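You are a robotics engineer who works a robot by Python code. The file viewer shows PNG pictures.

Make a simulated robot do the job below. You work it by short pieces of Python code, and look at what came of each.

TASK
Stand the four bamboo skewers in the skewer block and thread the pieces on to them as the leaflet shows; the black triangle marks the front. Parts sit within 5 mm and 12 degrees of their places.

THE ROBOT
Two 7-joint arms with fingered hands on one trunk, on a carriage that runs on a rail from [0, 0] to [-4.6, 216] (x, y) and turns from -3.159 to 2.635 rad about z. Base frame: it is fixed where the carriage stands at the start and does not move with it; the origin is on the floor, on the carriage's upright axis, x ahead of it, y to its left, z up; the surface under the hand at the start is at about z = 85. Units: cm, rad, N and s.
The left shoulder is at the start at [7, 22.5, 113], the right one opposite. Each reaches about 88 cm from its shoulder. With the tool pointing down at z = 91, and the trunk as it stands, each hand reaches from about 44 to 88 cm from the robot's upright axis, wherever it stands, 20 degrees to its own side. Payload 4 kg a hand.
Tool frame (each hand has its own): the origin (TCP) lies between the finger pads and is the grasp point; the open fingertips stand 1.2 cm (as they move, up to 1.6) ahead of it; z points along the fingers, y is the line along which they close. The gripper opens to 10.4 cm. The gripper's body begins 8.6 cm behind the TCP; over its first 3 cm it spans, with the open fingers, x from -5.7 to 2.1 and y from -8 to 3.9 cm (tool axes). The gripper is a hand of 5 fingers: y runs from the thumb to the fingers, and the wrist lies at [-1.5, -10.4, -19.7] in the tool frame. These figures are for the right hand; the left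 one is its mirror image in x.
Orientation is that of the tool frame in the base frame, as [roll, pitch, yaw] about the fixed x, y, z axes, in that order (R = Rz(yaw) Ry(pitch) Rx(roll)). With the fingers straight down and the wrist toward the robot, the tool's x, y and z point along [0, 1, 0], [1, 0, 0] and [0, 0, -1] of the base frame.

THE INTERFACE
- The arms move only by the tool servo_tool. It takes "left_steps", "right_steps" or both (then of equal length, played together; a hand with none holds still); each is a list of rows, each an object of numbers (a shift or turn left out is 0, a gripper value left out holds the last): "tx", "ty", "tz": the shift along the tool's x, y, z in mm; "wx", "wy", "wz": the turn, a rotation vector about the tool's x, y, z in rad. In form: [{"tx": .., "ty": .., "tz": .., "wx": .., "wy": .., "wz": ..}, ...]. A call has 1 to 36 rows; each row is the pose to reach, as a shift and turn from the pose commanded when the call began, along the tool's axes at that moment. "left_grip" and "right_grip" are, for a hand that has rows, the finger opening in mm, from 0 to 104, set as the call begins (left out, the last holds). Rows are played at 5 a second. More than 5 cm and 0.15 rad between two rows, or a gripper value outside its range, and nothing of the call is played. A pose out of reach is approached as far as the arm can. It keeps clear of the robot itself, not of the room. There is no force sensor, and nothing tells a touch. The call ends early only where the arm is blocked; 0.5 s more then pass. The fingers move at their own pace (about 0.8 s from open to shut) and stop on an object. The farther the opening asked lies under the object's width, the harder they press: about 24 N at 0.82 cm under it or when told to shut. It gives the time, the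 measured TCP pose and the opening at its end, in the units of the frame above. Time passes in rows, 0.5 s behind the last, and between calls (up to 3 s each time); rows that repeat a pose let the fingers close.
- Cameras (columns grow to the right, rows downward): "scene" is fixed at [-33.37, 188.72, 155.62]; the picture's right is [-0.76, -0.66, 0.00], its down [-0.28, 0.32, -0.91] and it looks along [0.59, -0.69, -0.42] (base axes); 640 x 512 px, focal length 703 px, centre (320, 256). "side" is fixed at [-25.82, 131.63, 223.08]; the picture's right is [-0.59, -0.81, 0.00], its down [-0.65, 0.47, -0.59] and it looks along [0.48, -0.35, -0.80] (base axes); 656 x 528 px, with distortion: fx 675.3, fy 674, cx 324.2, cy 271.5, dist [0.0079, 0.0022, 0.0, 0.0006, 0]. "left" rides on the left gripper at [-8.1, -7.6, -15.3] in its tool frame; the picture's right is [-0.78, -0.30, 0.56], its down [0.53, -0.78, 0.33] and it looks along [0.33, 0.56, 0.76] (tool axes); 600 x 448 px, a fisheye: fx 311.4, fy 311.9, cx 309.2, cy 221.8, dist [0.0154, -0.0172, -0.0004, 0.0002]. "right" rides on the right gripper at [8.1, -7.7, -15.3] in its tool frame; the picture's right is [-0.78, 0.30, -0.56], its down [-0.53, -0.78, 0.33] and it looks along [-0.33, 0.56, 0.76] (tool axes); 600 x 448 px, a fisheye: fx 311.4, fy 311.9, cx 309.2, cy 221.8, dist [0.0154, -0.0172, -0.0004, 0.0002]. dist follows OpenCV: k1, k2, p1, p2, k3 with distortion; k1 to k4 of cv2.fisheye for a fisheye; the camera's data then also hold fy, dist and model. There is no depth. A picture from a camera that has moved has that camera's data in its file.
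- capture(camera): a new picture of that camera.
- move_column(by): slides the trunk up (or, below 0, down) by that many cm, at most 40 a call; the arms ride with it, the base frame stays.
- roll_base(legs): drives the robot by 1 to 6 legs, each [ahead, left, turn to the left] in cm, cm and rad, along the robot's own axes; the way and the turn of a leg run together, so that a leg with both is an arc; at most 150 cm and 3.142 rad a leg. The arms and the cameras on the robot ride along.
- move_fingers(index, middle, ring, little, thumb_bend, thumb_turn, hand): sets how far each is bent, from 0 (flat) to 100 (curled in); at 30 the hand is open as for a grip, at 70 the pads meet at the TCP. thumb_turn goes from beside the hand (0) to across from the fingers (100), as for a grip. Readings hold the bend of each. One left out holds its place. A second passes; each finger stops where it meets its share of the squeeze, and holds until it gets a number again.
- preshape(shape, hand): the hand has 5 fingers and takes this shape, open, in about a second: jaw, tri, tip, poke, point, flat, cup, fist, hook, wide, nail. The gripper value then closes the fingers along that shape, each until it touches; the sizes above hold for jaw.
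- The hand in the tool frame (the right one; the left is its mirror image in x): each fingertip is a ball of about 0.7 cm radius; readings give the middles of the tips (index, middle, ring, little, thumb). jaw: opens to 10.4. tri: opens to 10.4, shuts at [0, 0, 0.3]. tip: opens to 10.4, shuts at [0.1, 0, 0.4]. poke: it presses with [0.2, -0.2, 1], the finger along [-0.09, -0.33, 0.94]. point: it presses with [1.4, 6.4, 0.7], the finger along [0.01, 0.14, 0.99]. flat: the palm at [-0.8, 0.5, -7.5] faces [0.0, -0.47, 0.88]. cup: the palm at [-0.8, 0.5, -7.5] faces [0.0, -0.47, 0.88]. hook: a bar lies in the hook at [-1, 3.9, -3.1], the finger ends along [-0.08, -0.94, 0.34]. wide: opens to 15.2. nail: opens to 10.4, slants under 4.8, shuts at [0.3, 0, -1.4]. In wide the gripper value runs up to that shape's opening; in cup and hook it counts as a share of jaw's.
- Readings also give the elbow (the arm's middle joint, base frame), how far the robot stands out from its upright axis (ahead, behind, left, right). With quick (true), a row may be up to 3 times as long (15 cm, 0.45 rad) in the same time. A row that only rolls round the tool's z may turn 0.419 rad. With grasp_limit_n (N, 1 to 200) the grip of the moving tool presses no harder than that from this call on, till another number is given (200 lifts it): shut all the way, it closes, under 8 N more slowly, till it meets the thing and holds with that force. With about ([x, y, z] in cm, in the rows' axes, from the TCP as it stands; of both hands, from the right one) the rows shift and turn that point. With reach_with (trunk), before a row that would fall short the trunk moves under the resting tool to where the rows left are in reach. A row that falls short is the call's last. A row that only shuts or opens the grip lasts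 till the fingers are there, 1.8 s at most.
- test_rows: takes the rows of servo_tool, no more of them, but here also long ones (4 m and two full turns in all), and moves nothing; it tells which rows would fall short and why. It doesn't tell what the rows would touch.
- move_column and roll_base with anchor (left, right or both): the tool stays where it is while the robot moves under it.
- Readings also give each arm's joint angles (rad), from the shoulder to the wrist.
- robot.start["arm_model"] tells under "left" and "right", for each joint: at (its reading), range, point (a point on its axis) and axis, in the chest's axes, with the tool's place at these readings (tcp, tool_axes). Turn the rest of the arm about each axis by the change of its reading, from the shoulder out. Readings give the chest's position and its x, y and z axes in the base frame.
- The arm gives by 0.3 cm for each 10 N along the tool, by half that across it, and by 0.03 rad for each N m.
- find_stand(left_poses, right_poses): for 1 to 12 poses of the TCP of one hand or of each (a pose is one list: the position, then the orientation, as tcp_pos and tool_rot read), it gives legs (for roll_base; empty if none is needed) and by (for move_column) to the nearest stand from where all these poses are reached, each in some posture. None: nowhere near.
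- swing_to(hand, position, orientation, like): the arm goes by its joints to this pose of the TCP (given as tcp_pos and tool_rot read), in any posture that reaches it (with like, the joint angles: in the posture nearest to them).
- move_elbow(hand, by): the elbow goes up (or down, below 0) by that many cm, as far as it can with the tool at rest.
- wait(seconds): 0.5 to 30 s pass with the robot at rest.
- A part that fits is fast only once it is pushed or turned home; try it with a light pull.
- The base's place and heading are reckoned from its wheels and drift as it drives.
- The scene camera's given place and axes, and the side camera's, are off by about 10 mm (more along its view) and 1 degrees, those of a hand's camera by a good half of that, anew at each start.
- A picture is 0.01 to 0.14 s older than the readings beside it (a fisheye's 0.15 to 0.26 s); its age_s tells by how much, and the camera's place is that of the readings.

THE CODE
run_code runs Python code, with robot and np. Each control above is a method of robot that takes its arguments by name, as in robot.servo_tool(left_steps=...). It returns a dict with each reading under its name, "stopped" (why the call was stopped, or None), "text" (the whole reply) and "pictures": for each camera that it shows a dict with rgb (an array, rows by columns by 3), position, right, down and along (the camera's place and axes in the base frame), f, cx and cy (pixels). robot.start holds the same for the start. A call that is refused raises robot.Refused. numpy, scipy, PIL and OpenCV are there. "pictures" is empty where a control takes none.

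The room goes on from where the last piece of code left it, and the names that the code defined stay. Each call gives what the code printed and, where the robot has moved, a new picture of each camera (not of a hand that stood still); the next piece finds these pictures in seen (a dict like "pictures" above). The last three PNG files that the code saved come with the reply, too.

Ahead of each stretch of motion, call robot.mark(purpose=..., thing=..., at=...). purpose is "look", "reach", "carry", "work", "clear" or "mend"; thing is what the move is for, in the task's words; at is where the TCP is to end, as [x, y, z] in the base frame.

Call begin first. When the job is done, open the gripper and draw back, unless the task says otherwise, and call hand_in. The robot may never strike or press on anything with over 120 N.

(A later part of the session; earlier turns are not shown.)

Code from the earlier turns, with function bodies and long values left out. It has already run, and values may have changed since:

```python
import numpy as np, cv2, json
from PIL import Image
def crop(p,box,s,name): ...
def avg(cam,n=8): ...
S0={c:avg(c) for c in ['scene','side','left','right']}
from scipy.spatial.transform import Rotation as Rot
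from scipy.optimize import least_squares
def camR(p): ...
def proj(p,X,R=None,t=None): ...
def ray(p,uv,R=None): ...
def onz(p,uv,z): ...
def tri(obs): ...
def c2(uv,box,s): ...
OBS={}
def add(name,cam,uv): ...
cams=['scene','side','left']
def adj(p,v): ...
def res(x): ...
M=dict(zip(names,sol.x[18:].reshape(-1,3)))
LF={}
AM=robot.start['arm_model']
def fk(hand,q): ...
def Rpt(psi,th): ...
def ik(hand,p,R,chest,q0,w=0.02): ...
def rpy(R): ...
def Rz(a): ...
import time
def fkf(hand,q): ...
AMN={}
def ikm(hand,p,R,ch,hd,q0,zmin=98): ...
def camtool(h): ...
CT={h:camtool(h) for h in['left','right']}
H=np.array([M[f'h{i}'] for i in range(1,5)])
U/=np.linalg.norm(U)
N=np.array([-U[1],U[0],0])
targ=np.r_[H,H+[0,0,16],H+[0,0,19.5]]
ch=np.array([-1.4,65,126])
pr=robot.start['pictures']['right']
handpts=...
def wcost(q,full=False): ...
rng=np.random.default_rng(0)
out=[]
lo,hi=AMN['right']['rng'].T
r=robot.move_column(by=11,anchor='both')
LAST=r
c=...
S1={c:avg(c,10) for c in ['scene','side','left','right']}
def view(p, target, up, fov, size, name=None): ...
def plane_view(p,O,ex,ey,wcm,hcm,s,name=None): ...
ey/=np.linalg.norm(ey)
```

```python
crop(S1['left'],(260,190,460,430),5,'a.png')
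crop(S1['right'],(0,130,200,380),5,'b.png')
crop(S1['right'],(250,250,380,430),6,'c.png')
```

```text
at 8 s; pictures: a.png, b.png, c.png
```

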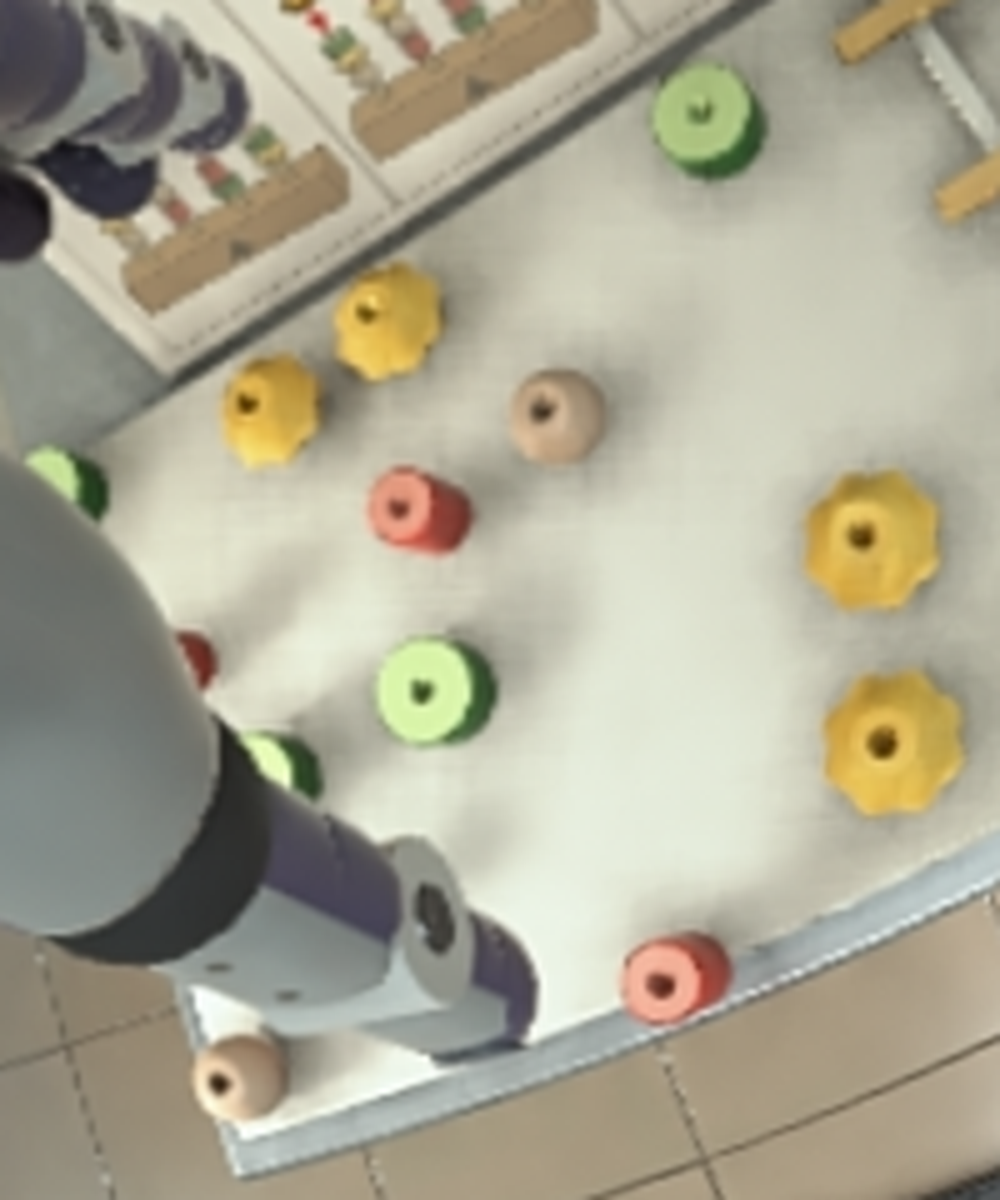

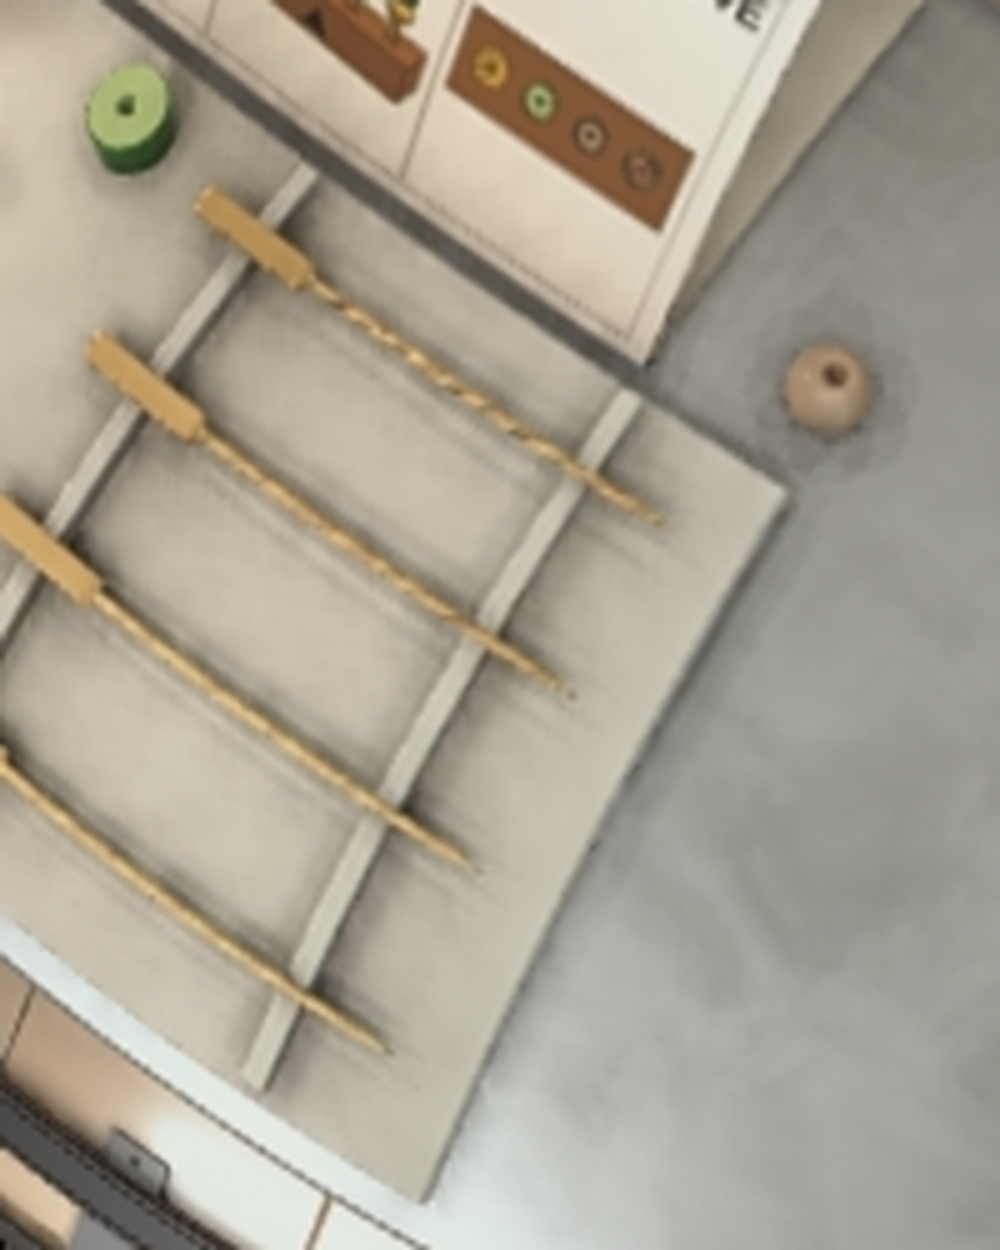

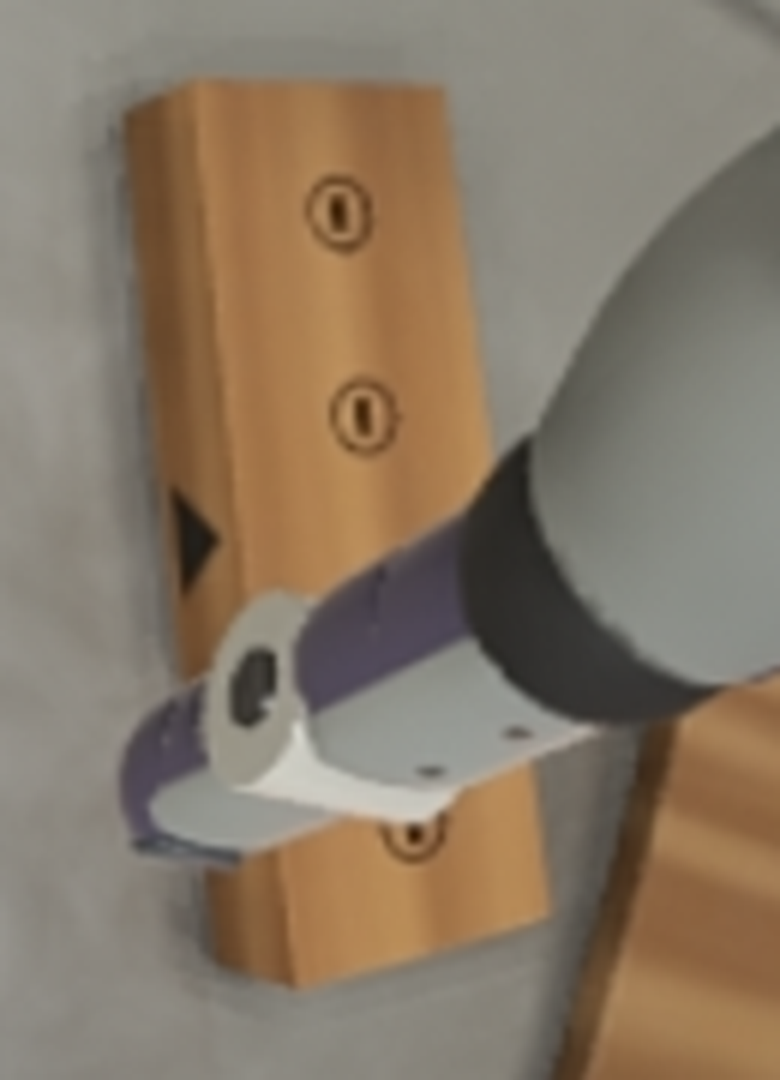

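```python
VIEWS=[]
def nopix(p): return {k:v for k,v in p.items() if k!='rgb'}
def newview(cam,p,drift=False):
    v=dict(cam=cam,p=nopix(p),obs={},drift=drift,rgb=p['rgb']); VIEWS.append(v); return v
def put(v,box,s,sig=0.4,**kw):
    for n,u in kw.items(): v['obs'][n]=(c2(u,box,s),sig)
for c in cams:
    v=newview(c,S0[c],drift=(c=='left'))
    for n in OBS:
        if c in OBS[n]: v['obs'][n]=(OBS[n][c],0.3 if n[0]=='h' else 0.5)
v=newview('left',S1['left'])
put(v,(260,190),5,G1=(701,113),Y1=(368,313),Y2=(247,402),Y3=(861,536),Y4=(882,743),R1=(399,509),R4=(660,985),G3=(422,690),B1=(557,415),B2=(240,1077),m1=(243,1136))
put(v,(400,80),5,B4=(535,102),B3=(425,1305),m3=(617,168),e1=(141,602),e2=(242,760),e3=(349,936),e4=(456,1126),s1=(275,512),s2=(391,666),s3=(505,836),s4=(620,1021),t1=(637,256),t2=(769,387),t3=(898,540),f1=(158,243),f2=(212,205),f3=(265,169),f4=(316,133))
v=newview('right',S1['right'])
put(v,(0,130),5,G1=(126,105),B4=(829,388),m3=(788,491),m2=(423,1201),e1=(201,197),e2=(92,341),s1=(308,279),s2=(199,431),s3=(96,592),t1=(667,525),t2=(577,697),t3=(480,871),t4=(391,1052),f1=(490,68),f2=(540,101),f3=(590,135),f4=(642,171))
put(v,(250,250),6,0.3,h1=(339,214),h2=(363,416))
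put(v,(250,250),6,kFL=(192,80),kBL=(443,88),kBR=(551,916),kFR=(298,990),kFLb=(125,113),kFRb=(218,958))
put(VIEWS[0],(250,235),7,f1=(67,119),f2=(114,98),f3=(162,76),f4=(209,56))
put(VIEWS[1],(190,250),7,f1=(217,234),f2=(267,204),f3=(318,174),f4=(367,145))
CAL={c:np.zeros(6) for c in ['scene','side','left','right']}; DR=np.zeros(3)
def cpose(cam,p,cal=None,noise=None,dr=None):
    cal=CAL[cam] if cal is None else cal
    R=camR(p); t=np.array(p['position'],float)
    t=t+R@cal[3:6]; R=R@Rot.from_rotvec(cal[:3]).as_matrix()
    if noise is not None:
        Rn=Rot.from_rotvec(noise[:3]).as_matrix(); t=t+noise[3:]; R=Rn@R
    if dr is not None:
        Rd=Rz(dr[2]); t=Rd@t+[dr[0],dr[1],0]; R=Rd@R
    return R,t
def cal(cam,p,noise=None):
    R,t=cpose(cam,p,noise=noise); q=dict(p); q['right'],q['down'],q['along']=R.T; q['position']=t; return q
GROUPS=[['h1','h2','h3','h4','kBL','kFL','kFR','kBR'],['G1','G2','G3','G4'],['R1','R2','R3','R4'],['Y1','Y2','Y3','Y4'],['m1','m2','m3'],['B1','B2','B3'],['s1','s2','s3','s4','e1','e2','e3','e4']]
EXTRA=[]
from scipy.sparse import lil_matrix
def BA(verbose=True):
    global DR
    cn=['scene','side','left','right']
    cnt={}
    for v in VIEWS:
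        for n in v['obs']: cnt[n]=cnt.get(n,0)+1
    nm=[n for n in cnt if cnt[n]>=2]; ix={n:i for i,n in enumerate(nm)}
    for n in nm:
        if n not in M: M[n]=tri([(cal(v['cam'],v['p']),v['obs'][n][0]) for v in VIEWS if n in v['obs']])[0]
    hv=[v for v in VIEWS if v['cam'] in('left','right')]
    for i,v in enumerate(hv): v['k']=i
    o1=27; o2=o1+6*len(hv)
    x0=np.r_[np.concatenate([CAL[c] for c in cn]),DR,np.concatenate([v.get('noise',np.zeros(6)) for v in hv]),np.array([M[n] for n in nm]).ravel()]
    for v in VIEWS:
        v['nn']=[n for n in v['obs'] if n in ix]; v['ii']=[ix[n] for n in v['nn']]
        v['uv']=np.array([v['obs'][n][0] for n in v['nn']]).reshape(-1,2); v['sg']=np.array([v['obs'][n][1] for n in v['nn']])
    def f(x,rep=False):
        X=x[o2:].reshape(-1,3); r=[]
        for v in VIEWS:
            if not v['nn']: continue
            j=cn.index(v['cam']); nz=x[o1+6*v['k']:o1+6*v['k']+6] if 'k' in v else None
            R,t=cpose(v['cam'],v['p'],x[6*j:6*j+6],nz,x[24:27] if v['drift'] else None)
            e=proj(v['p'],X[v['ii']],R,t)-v['uv']; r.append((e/v['sg'][:,None]).ravel())
            if rep: print(v['cam'],'rms',np.sqrt((e**2).mean()).round(2),'worst',v['nn'][np.argmax(np.abs(e).max(1))],np.abs(e).max().round(2),'' if nz is None else (nz*[1e3,1e3,1e3,10,10,10]).round(1))
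        for j,c in enumerate(cn):
            s=1 if j<2 else .55
            r+= [x[6*j:6*j+3]/(0.012*s),x[6*j+3:6*j+6]/(0.8*s)]
        r.append(x[24:27]/[0.3,0.8,0.005])
        r.append((x[o1:o2].reshape(-1,6)/[.0015,.0015,.0015,.06,.06,.06]).ravel())
        for g in GROUPS:
            z=np.array([X[ix[n],2] for n in g if n in ix]); r.append((z-z.mean())/0.03)
        P=lambda n:X[ix[n]]
        r+=[(P('kFR')-P('kFRb'))[:2]/0.05,(P('kFL')-P('kFLb'))[:2]/0.05,(P('h1')-2*P('h2')+P('h3'))/0.005,(P('h2')-2*P('h3')+P('h4'))/0.005,(P('h1')-P('h4'))[2:]/0.01]
        for e in EXTRA: r.append(np.atleast_1d(e(P,x)))
        return np.concatenate(r)
    s=least_squares(f,x0,loss='soft_l1',x_scale='jac',max_nfev=25)
    x=s.x
    for j,c in enumerate(cn): CAL[c]=x[6*j:6*j+6]
    DR=x[24:27]
    for v in hv: v['noise']=x[o1+6*v['k']:o1+6*v['k']+6]
    for n in nm: M[n]=x[o2+3*ix[n]:o2+3*ix[n]+3]
    cov=np.linalg.inv(s.jac.T@s.jac); sd=np.sqrt(np.diag(cov))
    if verbose:
        f(x,True); print('cost',s.cost,'drift',DR)
        for j,c in enumerate(cn): print(c,CAL[c]*[57.3,57.3,57.3,1,1,1],'+-',sd[6*j:6*j+6]*[57.3,57.3,57.3,1,1,1])
    return {n:sd[o2+3*ix[n]:o2+3*ix[n]+3] for n in nm}
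t0=time.time(); sd=BA(); print(time.time()-t0)
for n in M: print(n,M[n],sd[n].round(2))
print(np.linalg.norm(M['h1']-M['h4'])/3,[np.linalg.norm(M[f'e{i}']-M[f't{i}']) for i in range(1,5)],M['s1'][0]-M['s4'][0])
```

```text
scene rms 0.23 worst e1 0.65 
side rms 0.21 worst t2 0.57 
left rms 0.23 worst kBL 0.49 [-0.1  0.   0.2 -0.   0.   0. ]
left rms 0.14 worst m3 0.54 [-0.2 -0.2 -0.2  0.  -0.  -0. ]
right rms 0.17 worst e1 0.51 [ 0.2  0.1 -0.2 -0.1  0.  -0. ]
cost 31.449384873385817 drift [-0.019  0.072  0.004]
scene [-0.889 -0.107 -0.769  0.426  0.736  0.373] +- [0.132 0.194 0.151 0.506 0.493 0.667]
side [-0.515  0.287  0.479  0.129 -0.521 -0.708] +- [0.213 0.198 0.193 0.535 0.621 0.679]
left [ 0.329  0.178 -0.293  0.007 -0.114  0.152] +- [0.235 0.207 0.199 0.349 0.356 0.343]
right [-0.105 -0.145  0.418 -0.34   0.534 -0.192] +- [0.251 0.225 0.211 0.4   0.428 0.349]
3.570749521255493
G1 [ 56.407 107.39   87.829] [0.43 0.37 0.46]
G2 [ 57.223 133.976  87.823] [0.45 0.41 0.47]
G3 [ 44.713 122.562  87.823] [0.4  0.37 0.46]
G4 [ 44.379 129.272  87.827] [0.41 0.39 0.47]
Y1 [ 56.191 119.458  88.764] [0.43 0.38 0.46]
Y2 [ 55.693 124.537  88.762] [0.43 0.39 0.46]
Y3 [ 42.615 108.852  88.758] [0.39 0.36 0.46]
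Y4 [ 37.436 110.596  88.771] [0.38 0.35 0.46]
R1 [ 49.827 120.774  88.882] [0.41 0.37 0.46]
R2 [ 49.401 131.247  88.88 ] [0.43 0.4  0.46]
R3 [ 38.837 128.593  88.883] [0.4  0.38 0.46]
R4 [ 33.964 118.56   88.883] [0.38 0.36 0.46]
B1 [ 50.591 115.568  87.278] [0.41 0.37 0.46]
B2 [ 35.587 133.215  87.282] [0.39 0.39 0.46]
B3 [ 34.218 105.243  87.27 ] [0.38 0.35 0.46]
B4 [63.502 81.295 86.369] [0.47 0.42 0.48]
m1 [ 33.627 134.769  85.913] [0.4  0.39 0.47]
m2 [34.668 80.112 85.914] [0.4  0.39 0.47]
m3 [59.842 80.615 85.915] [0.46 0.41 0.47]
e1 [ 55.838 102.802  87.327] [0.43 0.37 0.46]
e2 [ 49.865 102.728  87.321] [0.41 0.37 0.46]
e3 [ 43.905 102.59   87.323] [0.4  0.36 0.46]
e4 [ 37.957 102.478  87.322] [0.39 0.35 0.46]
s1 [55.884 97.813 87.312] [0.43 0.38 0.46]
s2 [49.846 97.644 87.315] [0.41 0.37 0.46]
s3 [43.919 97.534 87.317] [0.4  0.36 0.46]
s4 [37.957 97.388 87.312] [0.39 0.36 0.46]
t1 [56.201 83.168 87.153] [0.44 0.4  0.48]
t2 [50.208 82.787 87.071] [0.42 0.4  0.47]
t3 [44.19  82.733 87.139] [0.41 0.39 0.47]
t4 [38.2   82.653 87.252] [0.4  0.39 0.47]
h1 [63.374 54.007 89.789] [0.5  0.51 0.46]
h2 [58.143 51.101 89.789] [0.48 0.51 0.46]
h3 [52.911 48.195 89.789] [0.47 0.52 0.46]
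h4 [47.68  45.289 89.789] [0.46 0.53 0.46]
kBL [68.91  51.978 89.775] [0.53 0.53 0.47]
kFL [64.68  59.805 89.778] [0.5  0.49 0.47]
kFR [42.043 47.22  89.781] [0.45 0.52 0.46]
kBR [46.328 39.462 89.785] [0.47 0.56 0.47]
kFLb [64.674 59.788 85.376] [0.5  0.49 0.5 ]
kFRb [42.09  47.217 85.13 ] [0.45 0.52 0.49]
cb [62.048 34.069 86.879] [0.54 0.6  0.51]
f1 [63.74  96.093 91.088] [0.45 0.39 0.46]
f2 [63.845 93.992 91.032] [0.45 0.39 0.46]
f3 [63.867 91.902 91.045] [0.45 0.39 0.46]
f4 [63.929 89.804 90.998] [0.45 0.4  0.46]
5.98427974124404 [np.float64(19.638477459792245), np.float64(19.94481173736041), np.float64(19.85943145930996), np.float64(19.82686305848698)] 17.92714058076973
at 8 s; pictures: none, as the robot has not moved
```

```python
from scipy.spatial.transform import Slerp
def tcp(r,h): return np.array(r[h+'_tcp_pos'],float),Rot.from_euler('xyz',r[h+'_tool_rot']).as_matrix()
CMD={h:tcp(LAST,h) for h in['left','right']}
def dense(start,wps,blend):
    P=[start[0]]+[np.array(w[0],float) for w in wps]; Rs=[start[1]]+[w[1] for w in wps]
    n=len(P); sl=Slerp(np.arange(n),Rot.from_matrix(np.array(Rs)))
    lin=lambda u:np.array([np.interp(u,np.arange(n),np.array(P)[:,k]) for k in range(3)]).T
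    us=np.linspace(0,n-1,200*(n-1)+1); X=lin(us); Q=sl(us).as_matrix()
    for i in range(1,n-1):
        b=blend[i-1] if hasattr(blend,'__len__') else blend
        if b<=0: continue
        la=np.linalg.norm(P[i]-P[i-1]); lb=np.linalg.norm(P[i+1]-P[i])
        fa=min(.5,b/max(la,1e-6)); fb=min(.5,b/max(lb,1e-6))
        m=np.where((us>i-fa)&(us<i+fb))[0]; t=((us[m]-(i-fa))/(fa+fb))[:,None]
        A,B=lin([i-fa])[0],lin([i+fb])[0]; X[m]=(1-t)**2*A+2*t*(1-t)*P[i]+t**2*B
        R0=Rs[i]; ra=Rot.from_matrix(R0.T@sl([i-fa]).as_matrix()[0]).as_rotvec(); rb=Rot.from_matrix(R0.T@sl([i+fb]).as_matrix()[0]).as_rotvec()
        Q[m]=R0@Rot.from_rotvec((1-t)**2*ra+t**2*rb).as_matrix()
    return X,Q
def sample(X,Q,v=4.2,w=0.125,n=None,ramp=2.5):
    d=np.linalg.norm(np.diff(X,axis=0),axis=1); a=(Rot.from_matrix(Q[:-1]).inv()*Rot.from_matrix(Q[1:])).magnitude()
    s=np.r_[0,np.cumsum(np.maximum(np.maximum(d/v,a/w),1e-9))]; L=s[-1]
    if n is None: n=int(np.ceil(L+ramp if L>ramp else 2*np.sqrt(L*ramp)))
    n=max(n,1); tt=np.linspace(0,n,2001); vel=np.minimum(1,np.minimum(tt,n-tt)/ramp)+1e-6; c=np.cumsum(vel); c=(c-c[0])/(c[-1]-c[0])*L
    si=np.interp(np.arange(1,n+1),tt,c)
    Xs=np.array([np.interp(si,s,X[:,k]) for k in range(3)]).T
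    Qs=Slerp(s,Rot.from_matrix(Q))(np.clip(si,0,L)).as_matrix()
    return list(zip(Xs,Qs))
def plan(h,wps,v=4.2,w=0.125,blend=5,n=None,ramp=2.5,start=None):
    return sample(*dense(CMD[h] if start is None else start,wps,blend),v,w,n,ramp)
def torows(h,poses):
    p0,R0=CMD[h]; rows=[]
    for p,R in poses:
        t=R0.T@(p-p0)*10; w=Rot.from_matrix(R0.T@R).as_rotvec()
        rows.append(dict(zip(['tx','ty','tz','wx','wy','wz'],[round(float(a),5) for a in np.r_[t,w]])))
    return rows
LOG=[]
def play(left=None,right=None,quiet=False,**kw):
    global LAST
    a={}
    if left is not None: a['left_steps']=torows('left',left)
    if right is not None: a['right_steps']=torows('right',right)
    r=robot.servo_tool(**a,**kw); LAST=r
    for h,ps in(('left',left),('right',right)):
        if ps is None: continue
        CMD[h]=ps[-1]; p,R=tcp(r,h); e=p-ps[-1][0]; w=Rot.from_matrix(R@ps[-1][1].T).as_rotvec()
        LOG.append((h,ps[-1],p,R,r[h+'_joint angles']))
        if not quiet: print(h,'n',len(ps),'t',r['time_s'],'tcp',p,'err',e,'mrad',(w*1e3).round(1),'open',r[h+'_opening'],'q',np.array(r[h+'_joint angles']).round(2),'elb',r[h+'_elbow'],'chest',r['chest position'][2])
    if r['stopped']: print('STOPPED',r['stopped']); print(r['text'])
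    return r
def test(h,poses):
    r=robot.test_rows(**{h+'_steps':torows(h,poses)}); print(len(poses),r['text'])
H=np.array([M[f'h{i}'] for i in range(1,5)]); U=(H[0]-H[3]); U[2]=0; U/=np.linalg.norm(U); N=np.array([-U[1],U[0],0]); PSI=np.degrees(np.arctan2(U[1],U[0]))
ch=np.array(LAST['chest position']); targ=np.r_[H,H+[0,0,6]]
def wcost1(q,full=False):
    a,B,pts=fkf('right',q); a=a+ch; pts=pts+ch
    Rc=B@CT['right'][0]; C=a+B@CT['right'][1]
    uv=proj(pr,targ,Rc,C); r=np.hypot(uv[:,0]-309,uv[:,1]-222)
    hp=a+handpts@B.T; lo,hi=AMN['right']['rng'].T
    occl=np.minimum(uv[:,0]-300,uv[:,1]-140)
    d=np.linalg.norm(targ-C,axis=1); los=H.mean(0)-C; az=np.degrees(np.arctan2(los[1],los[0])); el=np.degrees(np.arctan2(-los[2],np.hypot(*los[:2])))
    back=(hp-H[0])@N
    res=np.r_[np.maximum(0,occl)*.1,np.maximum(0,r-270)*.1,np.maximum(0,abs(uv[:,1]-224)-190)*.1,0.1*d,(el-42)*.15,max(0,85-az)*.1,
       2*np.maximum(0,back+6),2*np.maximum(0,92-hp[:8,2]),np.maximum(0,97-hp[8:,2]),max(0,102-pts[3][2]),np.maximum(0,hp[:,0]-74),4*np.maximum(0,0.4-(q-lo)),4*np.maximum(0,0.4-(hi-q))]
    if full: return a,B,C,uv,d,az,pts
    return res
out=[]
for i in range(30):
    q0=np.array(LAST['right_joint angles']) if i==0 else rng.uniform(lo+.4,hi-.4)
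    s=least_squares(wcost1,q0,max_nfev=80); out.append((s.cost,s.x,i))
out.sort(key=lambda t:t[0])
for c,q,i in out[:8]+[o for o in out if o[2]==0]:
    a,B,C,uv,d,az,pts=wcost1(q,True); print(i,round(c,2),'q',q,'tcp',a,'cam',C,'az',round(az),'d',d[:4],'elbow',pts[3],'wrist',pts[5],'\n    z',B[:,2],'y',B[:,1],uv[[0,3,4,7]].ravel())
```

```text
15 17.67 q [ 0.776  0.362 -0.174  1.127  1.014 -1.607 -1.153] tcp [62.81  41.358 90.745] cam [ 52.15   36.62  105.906] az 75 d [26.23  22.48  19.857 18.838] elbow [ 29.317  31.806 102.598] wrist [ 60.421  30.833 110.342] 
    z [ 0.025  0.007 -1.   ] y [0.318 0.948 0.015] [313.617 133.832  75.928 154.738 362.921  91.198  75.321  78.431]
7 17.67 q [ 1.307  0.766 -1.534  1.127  2.053 -0.973 -1.129] tcp [62.81  41.358 90.745] cam [ 52.15   36.62  105.906] az 75 d [26.23  22.48  19.857 18.838] elbow [ 30.581  21.397 117.331] wrist [ 60.421  30.833 110.342] 
    z [ 0.025  0.007 -1.   ] y [0.318 0.948 0.015] [313.617 133.832  75.928 154.738 362.921  91.198  75.322  78.43 ]
18 17.67 q [ 0.776  0.362 -0.174  1.127  1.014 -1.607 -1.153] tcp [62.81  41.358 90.745] cam [ 52.15   36.62  105.906] az 75 d [26.23  22.48  19.857 18.838] elbow [ 29.317  31.806 102.598] wrist [ 60.421  30.833 110.342] 
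    z [ 0.025  0.007 -1.   ] y [0.318 0.948 0.015] [313.616 133.832  75.928 154.739 362.92   91.198  75.321  78.432]
6 17.67 q [ 1.626  0.698 -2.158  1.128 -0.538  0.782  1.78 ] tcp [62.81  41.358 90.745] cam [ 52.15   36.62  105.906] az 75 d [26.23  22.48  19.857 18.838] elbow [ 32.693  22.935 124.392] wrist [ 60.415  30.843 110.348] 
    z [ 0.025  0.007 -1.   ] y [0.318 0.948 0.015] [313.617 133.832  75.928 154.738 362.921  91.198  75.322  78.43 ]
22 17.67 q [ 0.814  0.483 -0.397  1.128 -1.926  1.488  2.047] tcp [62.81  41.358 90.745] cam [ 52.15   36.62  105.906] az 75 d [26.23  22.48  19.857 18.838] elbow [ 28.989  28.426 104.431] wrist [ 60.413  30.842 110.347] 
    z [ 0.025  0.007 -1.   ] y [0.318 0.948 0.015] [313.617 133.832  75.928 154.739 362.921  91.198  75.321  78.431]
10 17.67 q [ 1.546  0.731 -1.994  1.128 -0.705  0.824  1.862] tcp [62.81  41.358 90.745] cam [ 52.15   36.62  105.906] az 75 d [26.23  22.48  19.857 18.838] elbow [ 32.055  22.167 122.546] wrist [ 60.414  30.843 110.347] 
    z [ 0.025  0.007 -1.   ] y [0.318 0.948 0.015] [313.616 133.832  75.928 154.738 362.92   91.198  75.321  78.431]
26 17.67 q [ 0.868  0.569 -0.588  1.127  1.371 -1.387 -1.065] tcp [62.81  41.358 90.745] cam [ 52.15   36.62  105.906] az 75 d [26.23  22.48  19.857 18.838] elbow [ 28.948  26.119 106.395] wrist [ 60.421  30.833 110.342] 
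    z [ 0.025  0.007 -1.   ] y [0.318 0.948 0.015] [313.617 133.832  75.928 154.739 362.921  91.198  75.321  78.431]
9 17.67 q [ 1.383  0.766 -1.679  1.131 -0.979  0.919  1.979] tcp [62.782 41.333 90.732] cam [ 52.102  36.615 105.886] az 75 d [26.242 22.482 19.846 18.812] elbow [ 30.946  21.377 118.977] wrist [ 60.348  30.813 110.327] 
    z [ 0.025  0.008 -1.   ] y [0.32  0.947 0.015] [313.591 133.524  76.063 154.906 362.891  90.856  75.574  78.481]
0 23.67 q [ 1.709  1.016 -2.17   1.617 -1.595  0.425 -2.769] tcp [58.555 36.486 91.576] cam [ 49.463  39.665 108.104] az 59 d [27.104 23.271 20.496 19.242] elbow [ 24.845  15.488 125.561] wrist [ 49.905  28.991 110.798] 
    z [-0.044  0.149 -0.988] y [0.953 0.302 0.003] [177.393  92.978  75.551 308.845 190.122  32.5    39.138 282.24 ]
at 8 s; pictures: none, as the robot has not moved
```

```python
robot.mark(purpose='reach',thing='bamboo skewer',at=[56,93.5,87.5])
r=robot.preshape(shape='tip',hand='left'); print(r['left_bend'],r['left_fingertips'],r['left_opening'])
robot.mark(purpose='look',thing='skewer block',at=[62.5,41,92])
r=robot.preshape(shape='fist',hand='right'); print(r['text']); LAST=r
```

```text
[31.0, 90.0, 92.0, 92.0, 30.0, 97.0] [[-0.11, 5.85, 0.32], [0.93, -0.3, -4.21], [2.44, -0.69, -5.0], [3.64, -0.76, -5.52], [-0.08, -5.9, 0.15]] 10.36
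time_s: 10.2
left_tcp_pos: [41.13, 111.75, 114.59]
left_tool_rot: [-3.141, 0.001, 1.578]
left_opening: 10.41
left_shape: tip
left_bend: [30.0, 93.0, 95.0, 96.0, 30.0, 97.0]
left_fingertips: [[-0.01, 5.88, 0.18], [0.94, -0.36, -4.7], [2.46, -0.78, -5.55], [3.57, -0.84, -6.19], [0.02, -5.92, 0.19]]
left_joint angles: [0.223, 1.122, 0.489, 2.086, 1.223, -1.789, 0.276]
left_elbow: [9.84, 119.89, 110.65]
right_tcp_pos: [50.37, 69.13, 119.83]
right_tool_rot: [-3.141, 0.0, 1.579]
right_opening: 0.0
right_shape: fist
right_bend: [97.0, 98.0, 96.0, 96.0, 87.0, 63.0]
right_fingertips: [[0.53, -0.61, -5.4], [-0.97, -0.72, -5.54], [-2.5, -0.98, -5.66], [-3.64, -1.01, -6.15], [2.19, 2.14, -2.0]]
right_joint angles: [1.873, 0.29, -1.433, 1.782, -1.887, 1.672, -1.688]
right_elbow: [37.44, 36.06, 134.08]
trunk travel left (down, up): [-73.5, 20.5]
robot x, y, heading: [-1.31, 66.16, 0.008]
stands out: [56.2, 22.8, 172.1, 88.2]
chest position: [-1.45, 66.02, 124.01]
chest axes: [[1.0, 0.0086, 0.0001], [-0.0086, 1.0, 0.0], [-0.0001, 0.0, 1.0]]
at 10 s; pictures: scene, right, side
```

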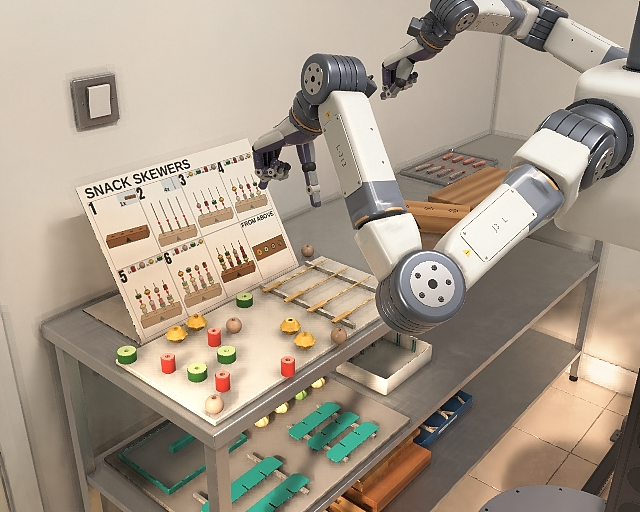

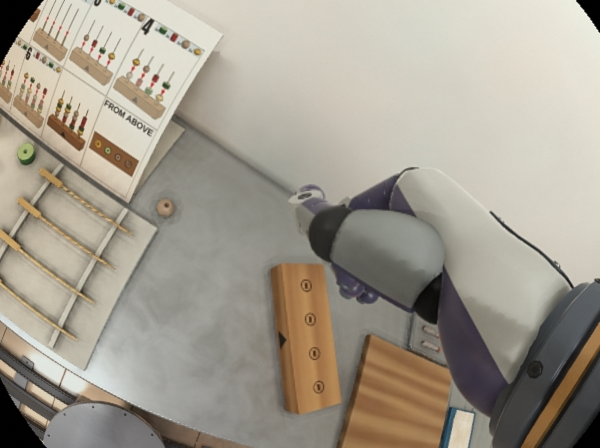

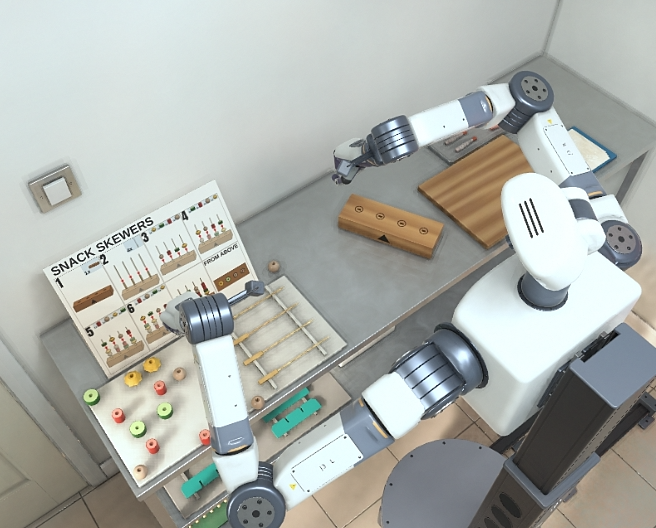

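```python
pr_f=avg('right',6)
v=VIEWS[4]
crop(pr_f,(260,250,360,430),6,'a.png')
poly=np.array([[288,200],[300,184],[322,185],[330,200],[350,200],[400,168],[440,168],[600,285],[600,448],[490,448],[490,410],[450,395],[438,322],[410,310],[345,297],[332,262],[310,245],[297,225]],np.float32)
targ=np.r_[H,H+[0,0,7],H+1.3*N,H-1.3*N]
def wcost1(q,full=False):
    a,B,pts=fkf('right',q); a=a+ch; pts=pts+ch
    Rc=B@CT['right'][0]; C=a+B@CT['right'][1]
    uv=proj(pr,targ,Rc,C); r=np.hypot(uv[:,0]-309,uv[:,1]-222)
    hp=a+handpts@B.T; lo,hi=AMN['right']['rng'].T
    occl=np.array([cv2.pointPolygonTest(poly,(float(u[0]),float(u[1])),True) for u in uv])+15
    d=np.linalg.norm(targ[:8]-C,axis=1); los=H.mean(0)-C; az=np.degrees(np.arctan2(los[1],los[0])); el=np.degrees(np.arctan2(-los[2],np.hypot(*los[:2])))
    back=(hp-H[0])@N
    res=np.r_[np.maximum(0,occl)*.1,np.maximum(0,r-265)*.1,np.maximum(0,abs(uv[:,1]-224)-185)*.1,0.1*d,(el-42)*.15,max(0,85-az)*.1,
       2*np.maximum(0,back+6),2*np.maximum(0,92.5-hp[:8,2]),np.maximum(0,97-hp[8:,2]),max(0,112-pts[3][2]),np.maximum(0,hp[:,0]-74),4*np.maximum(0,0.4-(q-lo)),4*np.maximum(0,0.4-(hi-q))]
    if full: return a,B,C,uv,d,az,pts
    return res
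s=least_squares(wcost1,np.array([1.383,0.766,-1.679,1.131,-0.979,0.919,1.979]),diff_step=1e-3,max_nfev=200)
a,B,C,uv,d,az,pts=wcost1(s.x,True); print(s.cost,'q',s.x,'tcp',a,'cam',C,'az',round(az),'d',d[:4],'elbow',pts[3],'\n    z',B[:,2],'y',B[:,1],uv[:8].round())
U_,_,Vt=np.linalg.svd(B); W1=(a,U_@Vt)
pR=plan('right',[(W1[0]+[0,0,10],W1[1]),W1],blend=8); test('right',pR)
for i in (4,1):
    d=M[f't{i}']-M[f'e{i}']; d/=np.linalg.norm(d); g=M[f'e{i}']+9*d
    pL=plan('left',[(g+[0,0,6],Rpt(0.7,-30)),(g,Rpt(0.7,-30))]); test('left',pL)
```

```text
18.364664068829082 q [ 1.313  0.776 -1.529  1.139 -1.091  0.993  2.015] tcp [62.423 41.15  91.233] cam [ 51.934  36.321 106.485] az 75 d [26.878 23.146 20.511 19.424] elbow [ 30.404  21.137 117.538] 
    z [ 0.017  0.006 -1.   ] y [0.307 0.952 0.011] [[316. 137.]
 [256. 139.]
 [178. 145.]
 [ 85. 157.]
 [373.  89.]
 [312.  77.]
 [217.  67.]
 [ 88.  68.]]
15 right hand would fall short: row 8, 9, 10, 11, 12, 13, 14, 15 (row 8: joint 7 at its end (1 is at the shoulder); short by 0.7 cm and 0.035 rad; another posture of the arm reaches the last pose; with reach_with the robot looks for a place from which the rows are in reach)
right fingertips at the last pose, as now bent (base frame): [[61.8, 40.7, 96.7], [63.2, 40.1, 96.8], [64.5, 39.3, 97.0], [65.6, 38.9, 97.6], [61.1, 43.8, 93.3]]
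11 every row is in reach
left fingertips at the last pose, as now bent (base frame): [[44.0, 93.6, 87.1], [37.8, 91.9, 91.8], [37.4, 92.9, 93.3], [37.4, 93.5, 94.4], [32.2, 93.5, 87.1]]
12 every row is in reach
left fingertips at the last pose, as now bent (base frame): [[61.9, 94.0, 87.1], [55.7, 92.2, 91.7], [55.3, 93.2, 93.2], [55.3, 93.8, 94.4], [50.1, 93.8, 87.0]]
at 10 s; pictures: scene, side, a.png
```

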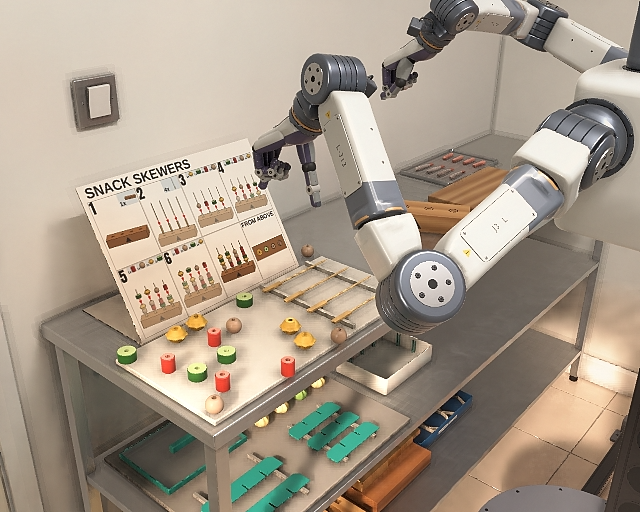

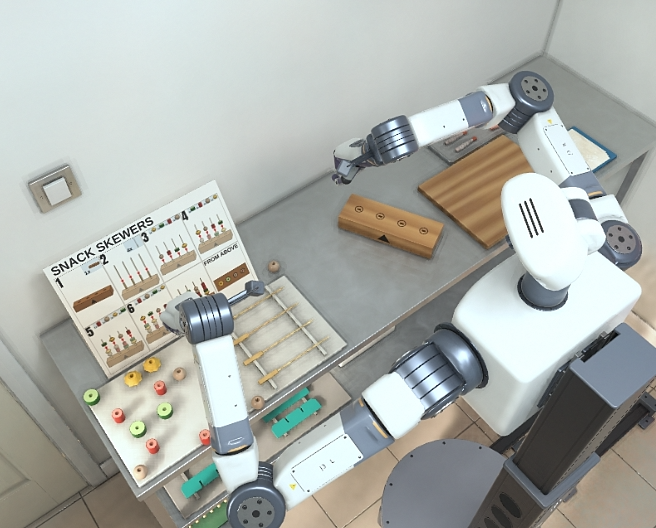

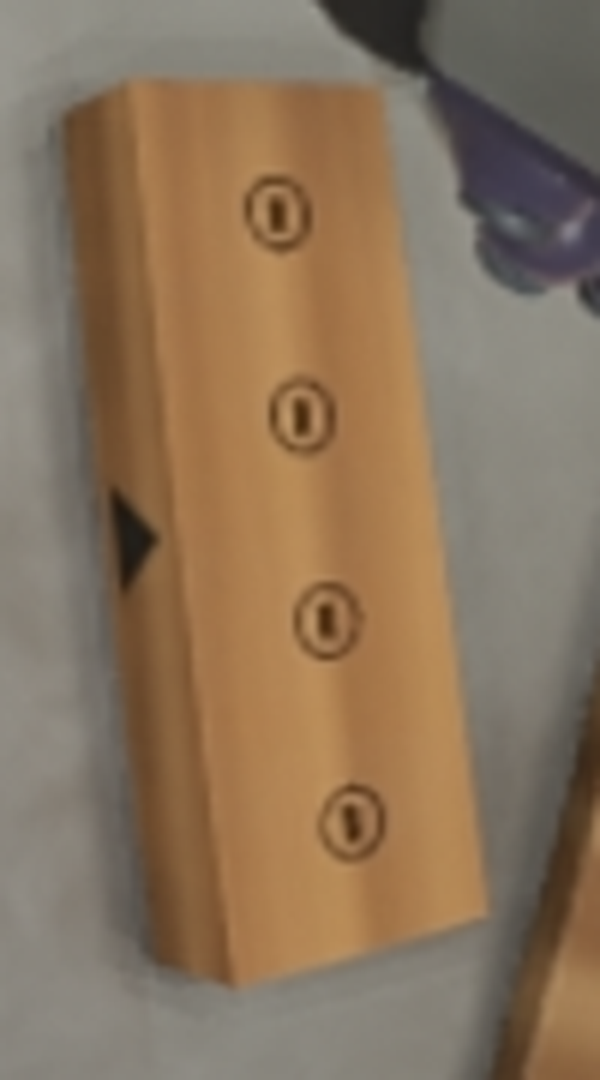

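```python
put(VIEWS[4],(260,250),6,0.3,h3=(327,621),h4=(352,823))
q0=np.array(LAST['right_joint angles'])
for like in [[1.313,0.776,-1.529,1.139,-1.091,0.993,2.015],[1.307,0.766,-1.534,1.127,2.053,-0.973,-1.129]]:
    q1,e,mg,el=ikm('right',W1[0]+[0,0,9],W1[1],ch,0.008,np.array(like)); print(q1,e,mg,el)
    for t in np.linspace(0,1,9):
        a,B,pts=fkf('right',q0+(q1-q0)*t); hp=a+ch+handpts@B.T; print('  ',(a+ch).round(1),'min z',hp[:,2].min().round(1),'max x',hp[:,0].max().round(1),'max y',hp[:,1].max().round(1),(pts[3]+ch).round(0))
```

```text
[ 1.424  0.832 -1.448  1.23  -1.144  1.133  2.155] 5.831727756134919e-06 0.8465548242432206 [ 30.066  19.97  120.686]
   [ 50.5  68.6 119.9] min z 121.1 max x 54.6 max y 76.7 [ 37.  36. 134.]
   [ 53.2  68.2 118.4] min z 116.8 max x 58.6 max y 72.4 [ 37.  33. 132.]
   [ 56.6  66.5 117. ] min z 113.5 max x 61.0 max y 70.3 [ 37.  31. 130.]
   [ 60.1  63.3 115.2] min z 111.5 max x 62.6 max y 67.3 [ 36.  29. 128.]
   [ 63.   58.8 112.6] min z 109.6 max x 66.5 max y 64.0 [ 35.  27. 127.]
   [ 64.4  53.6 109.3] min z 106.2 max x 67.5 max y 59.3 [ 34.  25. 125.]
   [ 64.4  48.5 105.8] min z 103.7 max x 69.7 max y 55.5 [ 33.  23. 123.]
   [ 63.4  44.2 102.6] min z 102.2 max x 69.4 max y 50.2 [ 31.  21. 122.]
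   [ 62.2  40.6 100.2] min z 101.3 max x 69.0 max y 45.4 [ 30.  20. 121.]
[ 1.435  0.833 -1.467  1.23   2.011 -1.126 -0.99 ] 2.5723171664015143e-05 0.8517590962632418 [ 30.084  19.956 120.924]
   [ 50.5  68.6 119.9] min z 121.1 max x 54.6 max y 76.7 [ 37.  36. 134.]
   [ 44.7  74.6 118.8] min z 115.5 max x 52.3 max y 77.1 [ 37.  33. 132.]
   [ 43.4  79.2 125.9] min z 119.4 max x 52.3 max y 81.1 [ 37.  31. 130.]
   [ 50.8  78.6 135.3] min z 126.3 max x 60.3 max y 79.9 [ 36.  29. 129.]
   [ 64.2  71.  139. ] min z 130.0 max x 66.8 max y 75.0 [ 35.  27. 127.]
   [ 76.1  58.8 132.6] min z 122.9 max x 76.7 max y 64.7 [ 34.  25. 125.]
   [ 79.5  47.4 119. ] min z 115.5 max x 80.0 max y 54.1 [ 33.  23. 124.]
   [ 73.3  41.3 105.9] min z 104.6 max x 78.0 max y 47.5 [ 31.  21. 122.]
   [ 62.2  40.6 100.2] min z 101.3 max x 69.0 max y 45.4 [ 30.  20. 121.]
at 10 s; pictures: none, as the robot has not moved
```

```python
robot.mark(purpose='look',thing='slots of the skewer block',at=[float(x) for x in W1[0].round(1)])
r=robot.swing_to(hand='right',position=[float(x) for x in W1[0]+[0,0,9]],orientation=rpy(W1[1]),like=[1.424,0.832,-1.448,1.23,-1.144,1.133,2.155]); LAST=r
print(r['stopped'],r['right_tcp_pos'],r['right_tool_rot'],r['right_joint angles'],r['chest position'],r['left_tcp_pos'])
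CMD['right']=(W1[0]+[0,0,9],W1[1])
PR2=avg('right',6)
d=M['t4']-M['e4']; d/=np.linalg.norm(d); g=M['e4']+9*d
pL=plan('left',[(g+[0,0,6],Rpt(0.7,-30))]); pR=plan('right',[W1],n=len(pL))
test('right',pR)
robot.mark(purpose='reach',thing='bamboo skewer',at=[float(x) for x in g.round(1)])
r=play(left=pL,right=pR,left_grip=26); print(r['left_fingertips'],r['right_shape'],r['right_bend'])
PL3=avg('left',8); PR3=avg('right',8)
crop(PL3,(0,0,600,448),2.2,'a.png'); crop(PR3,(40,60,380,220),4,'b.png')
```

```text
None [62.44, 41.26, 100.26] [3.129, 0.015, 2.831] [1.401, 0.831, -1.415, 1.229, -1.161, 1.141, 2.154] [-1.54, 66.11, 124.12] [41.15, 111.75, 114.58]
10 every row is in reach
right fingertips at the last pose, as now bent (base frame): [[61.7, 40.8, 97.0], [63.1, 40.1, 97.0], [64.4, 39.5, 97.6], [65.5, 39.0, 98.0], [61.0, 43.5, 93.1]]
left n 10 t 17.6 tcp [38.22 93.41 93.31] err [ 0.153 -0.068  0.02 ] mrad [ 0.4 -1.4  3.2] open 2.6 q [ 0.3   0.78 -0.75  2.45 -0.03 -1.96  0.64] elb [14.18, 111.54, 100.46] chest 124.04
right n 10 t 17.6 tcp [62.43 41.25 91.2 ] err [ 0.007  0.1   -0.033] mrad [ 2.2 -5.5  3.9] open 0.0 q [ 1.25  0.79 -1.42  1.15 -1.16  1.03  2.03] elb [30.17, 20.93, 116.57] chest 124.04
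[[0.02, 1.99, 0.36], [0.94, -0.36, -4.7], [2.5, -0.62, -5.51], [3.57, -0.84, -6.19], [0.0, -2.12, 0.29]] fist [100.0, 100.0, 100.0, 100.0, 85.0, 85.0]
at 18 s; pictures: scene, right, left, side, a.png, b.png
```

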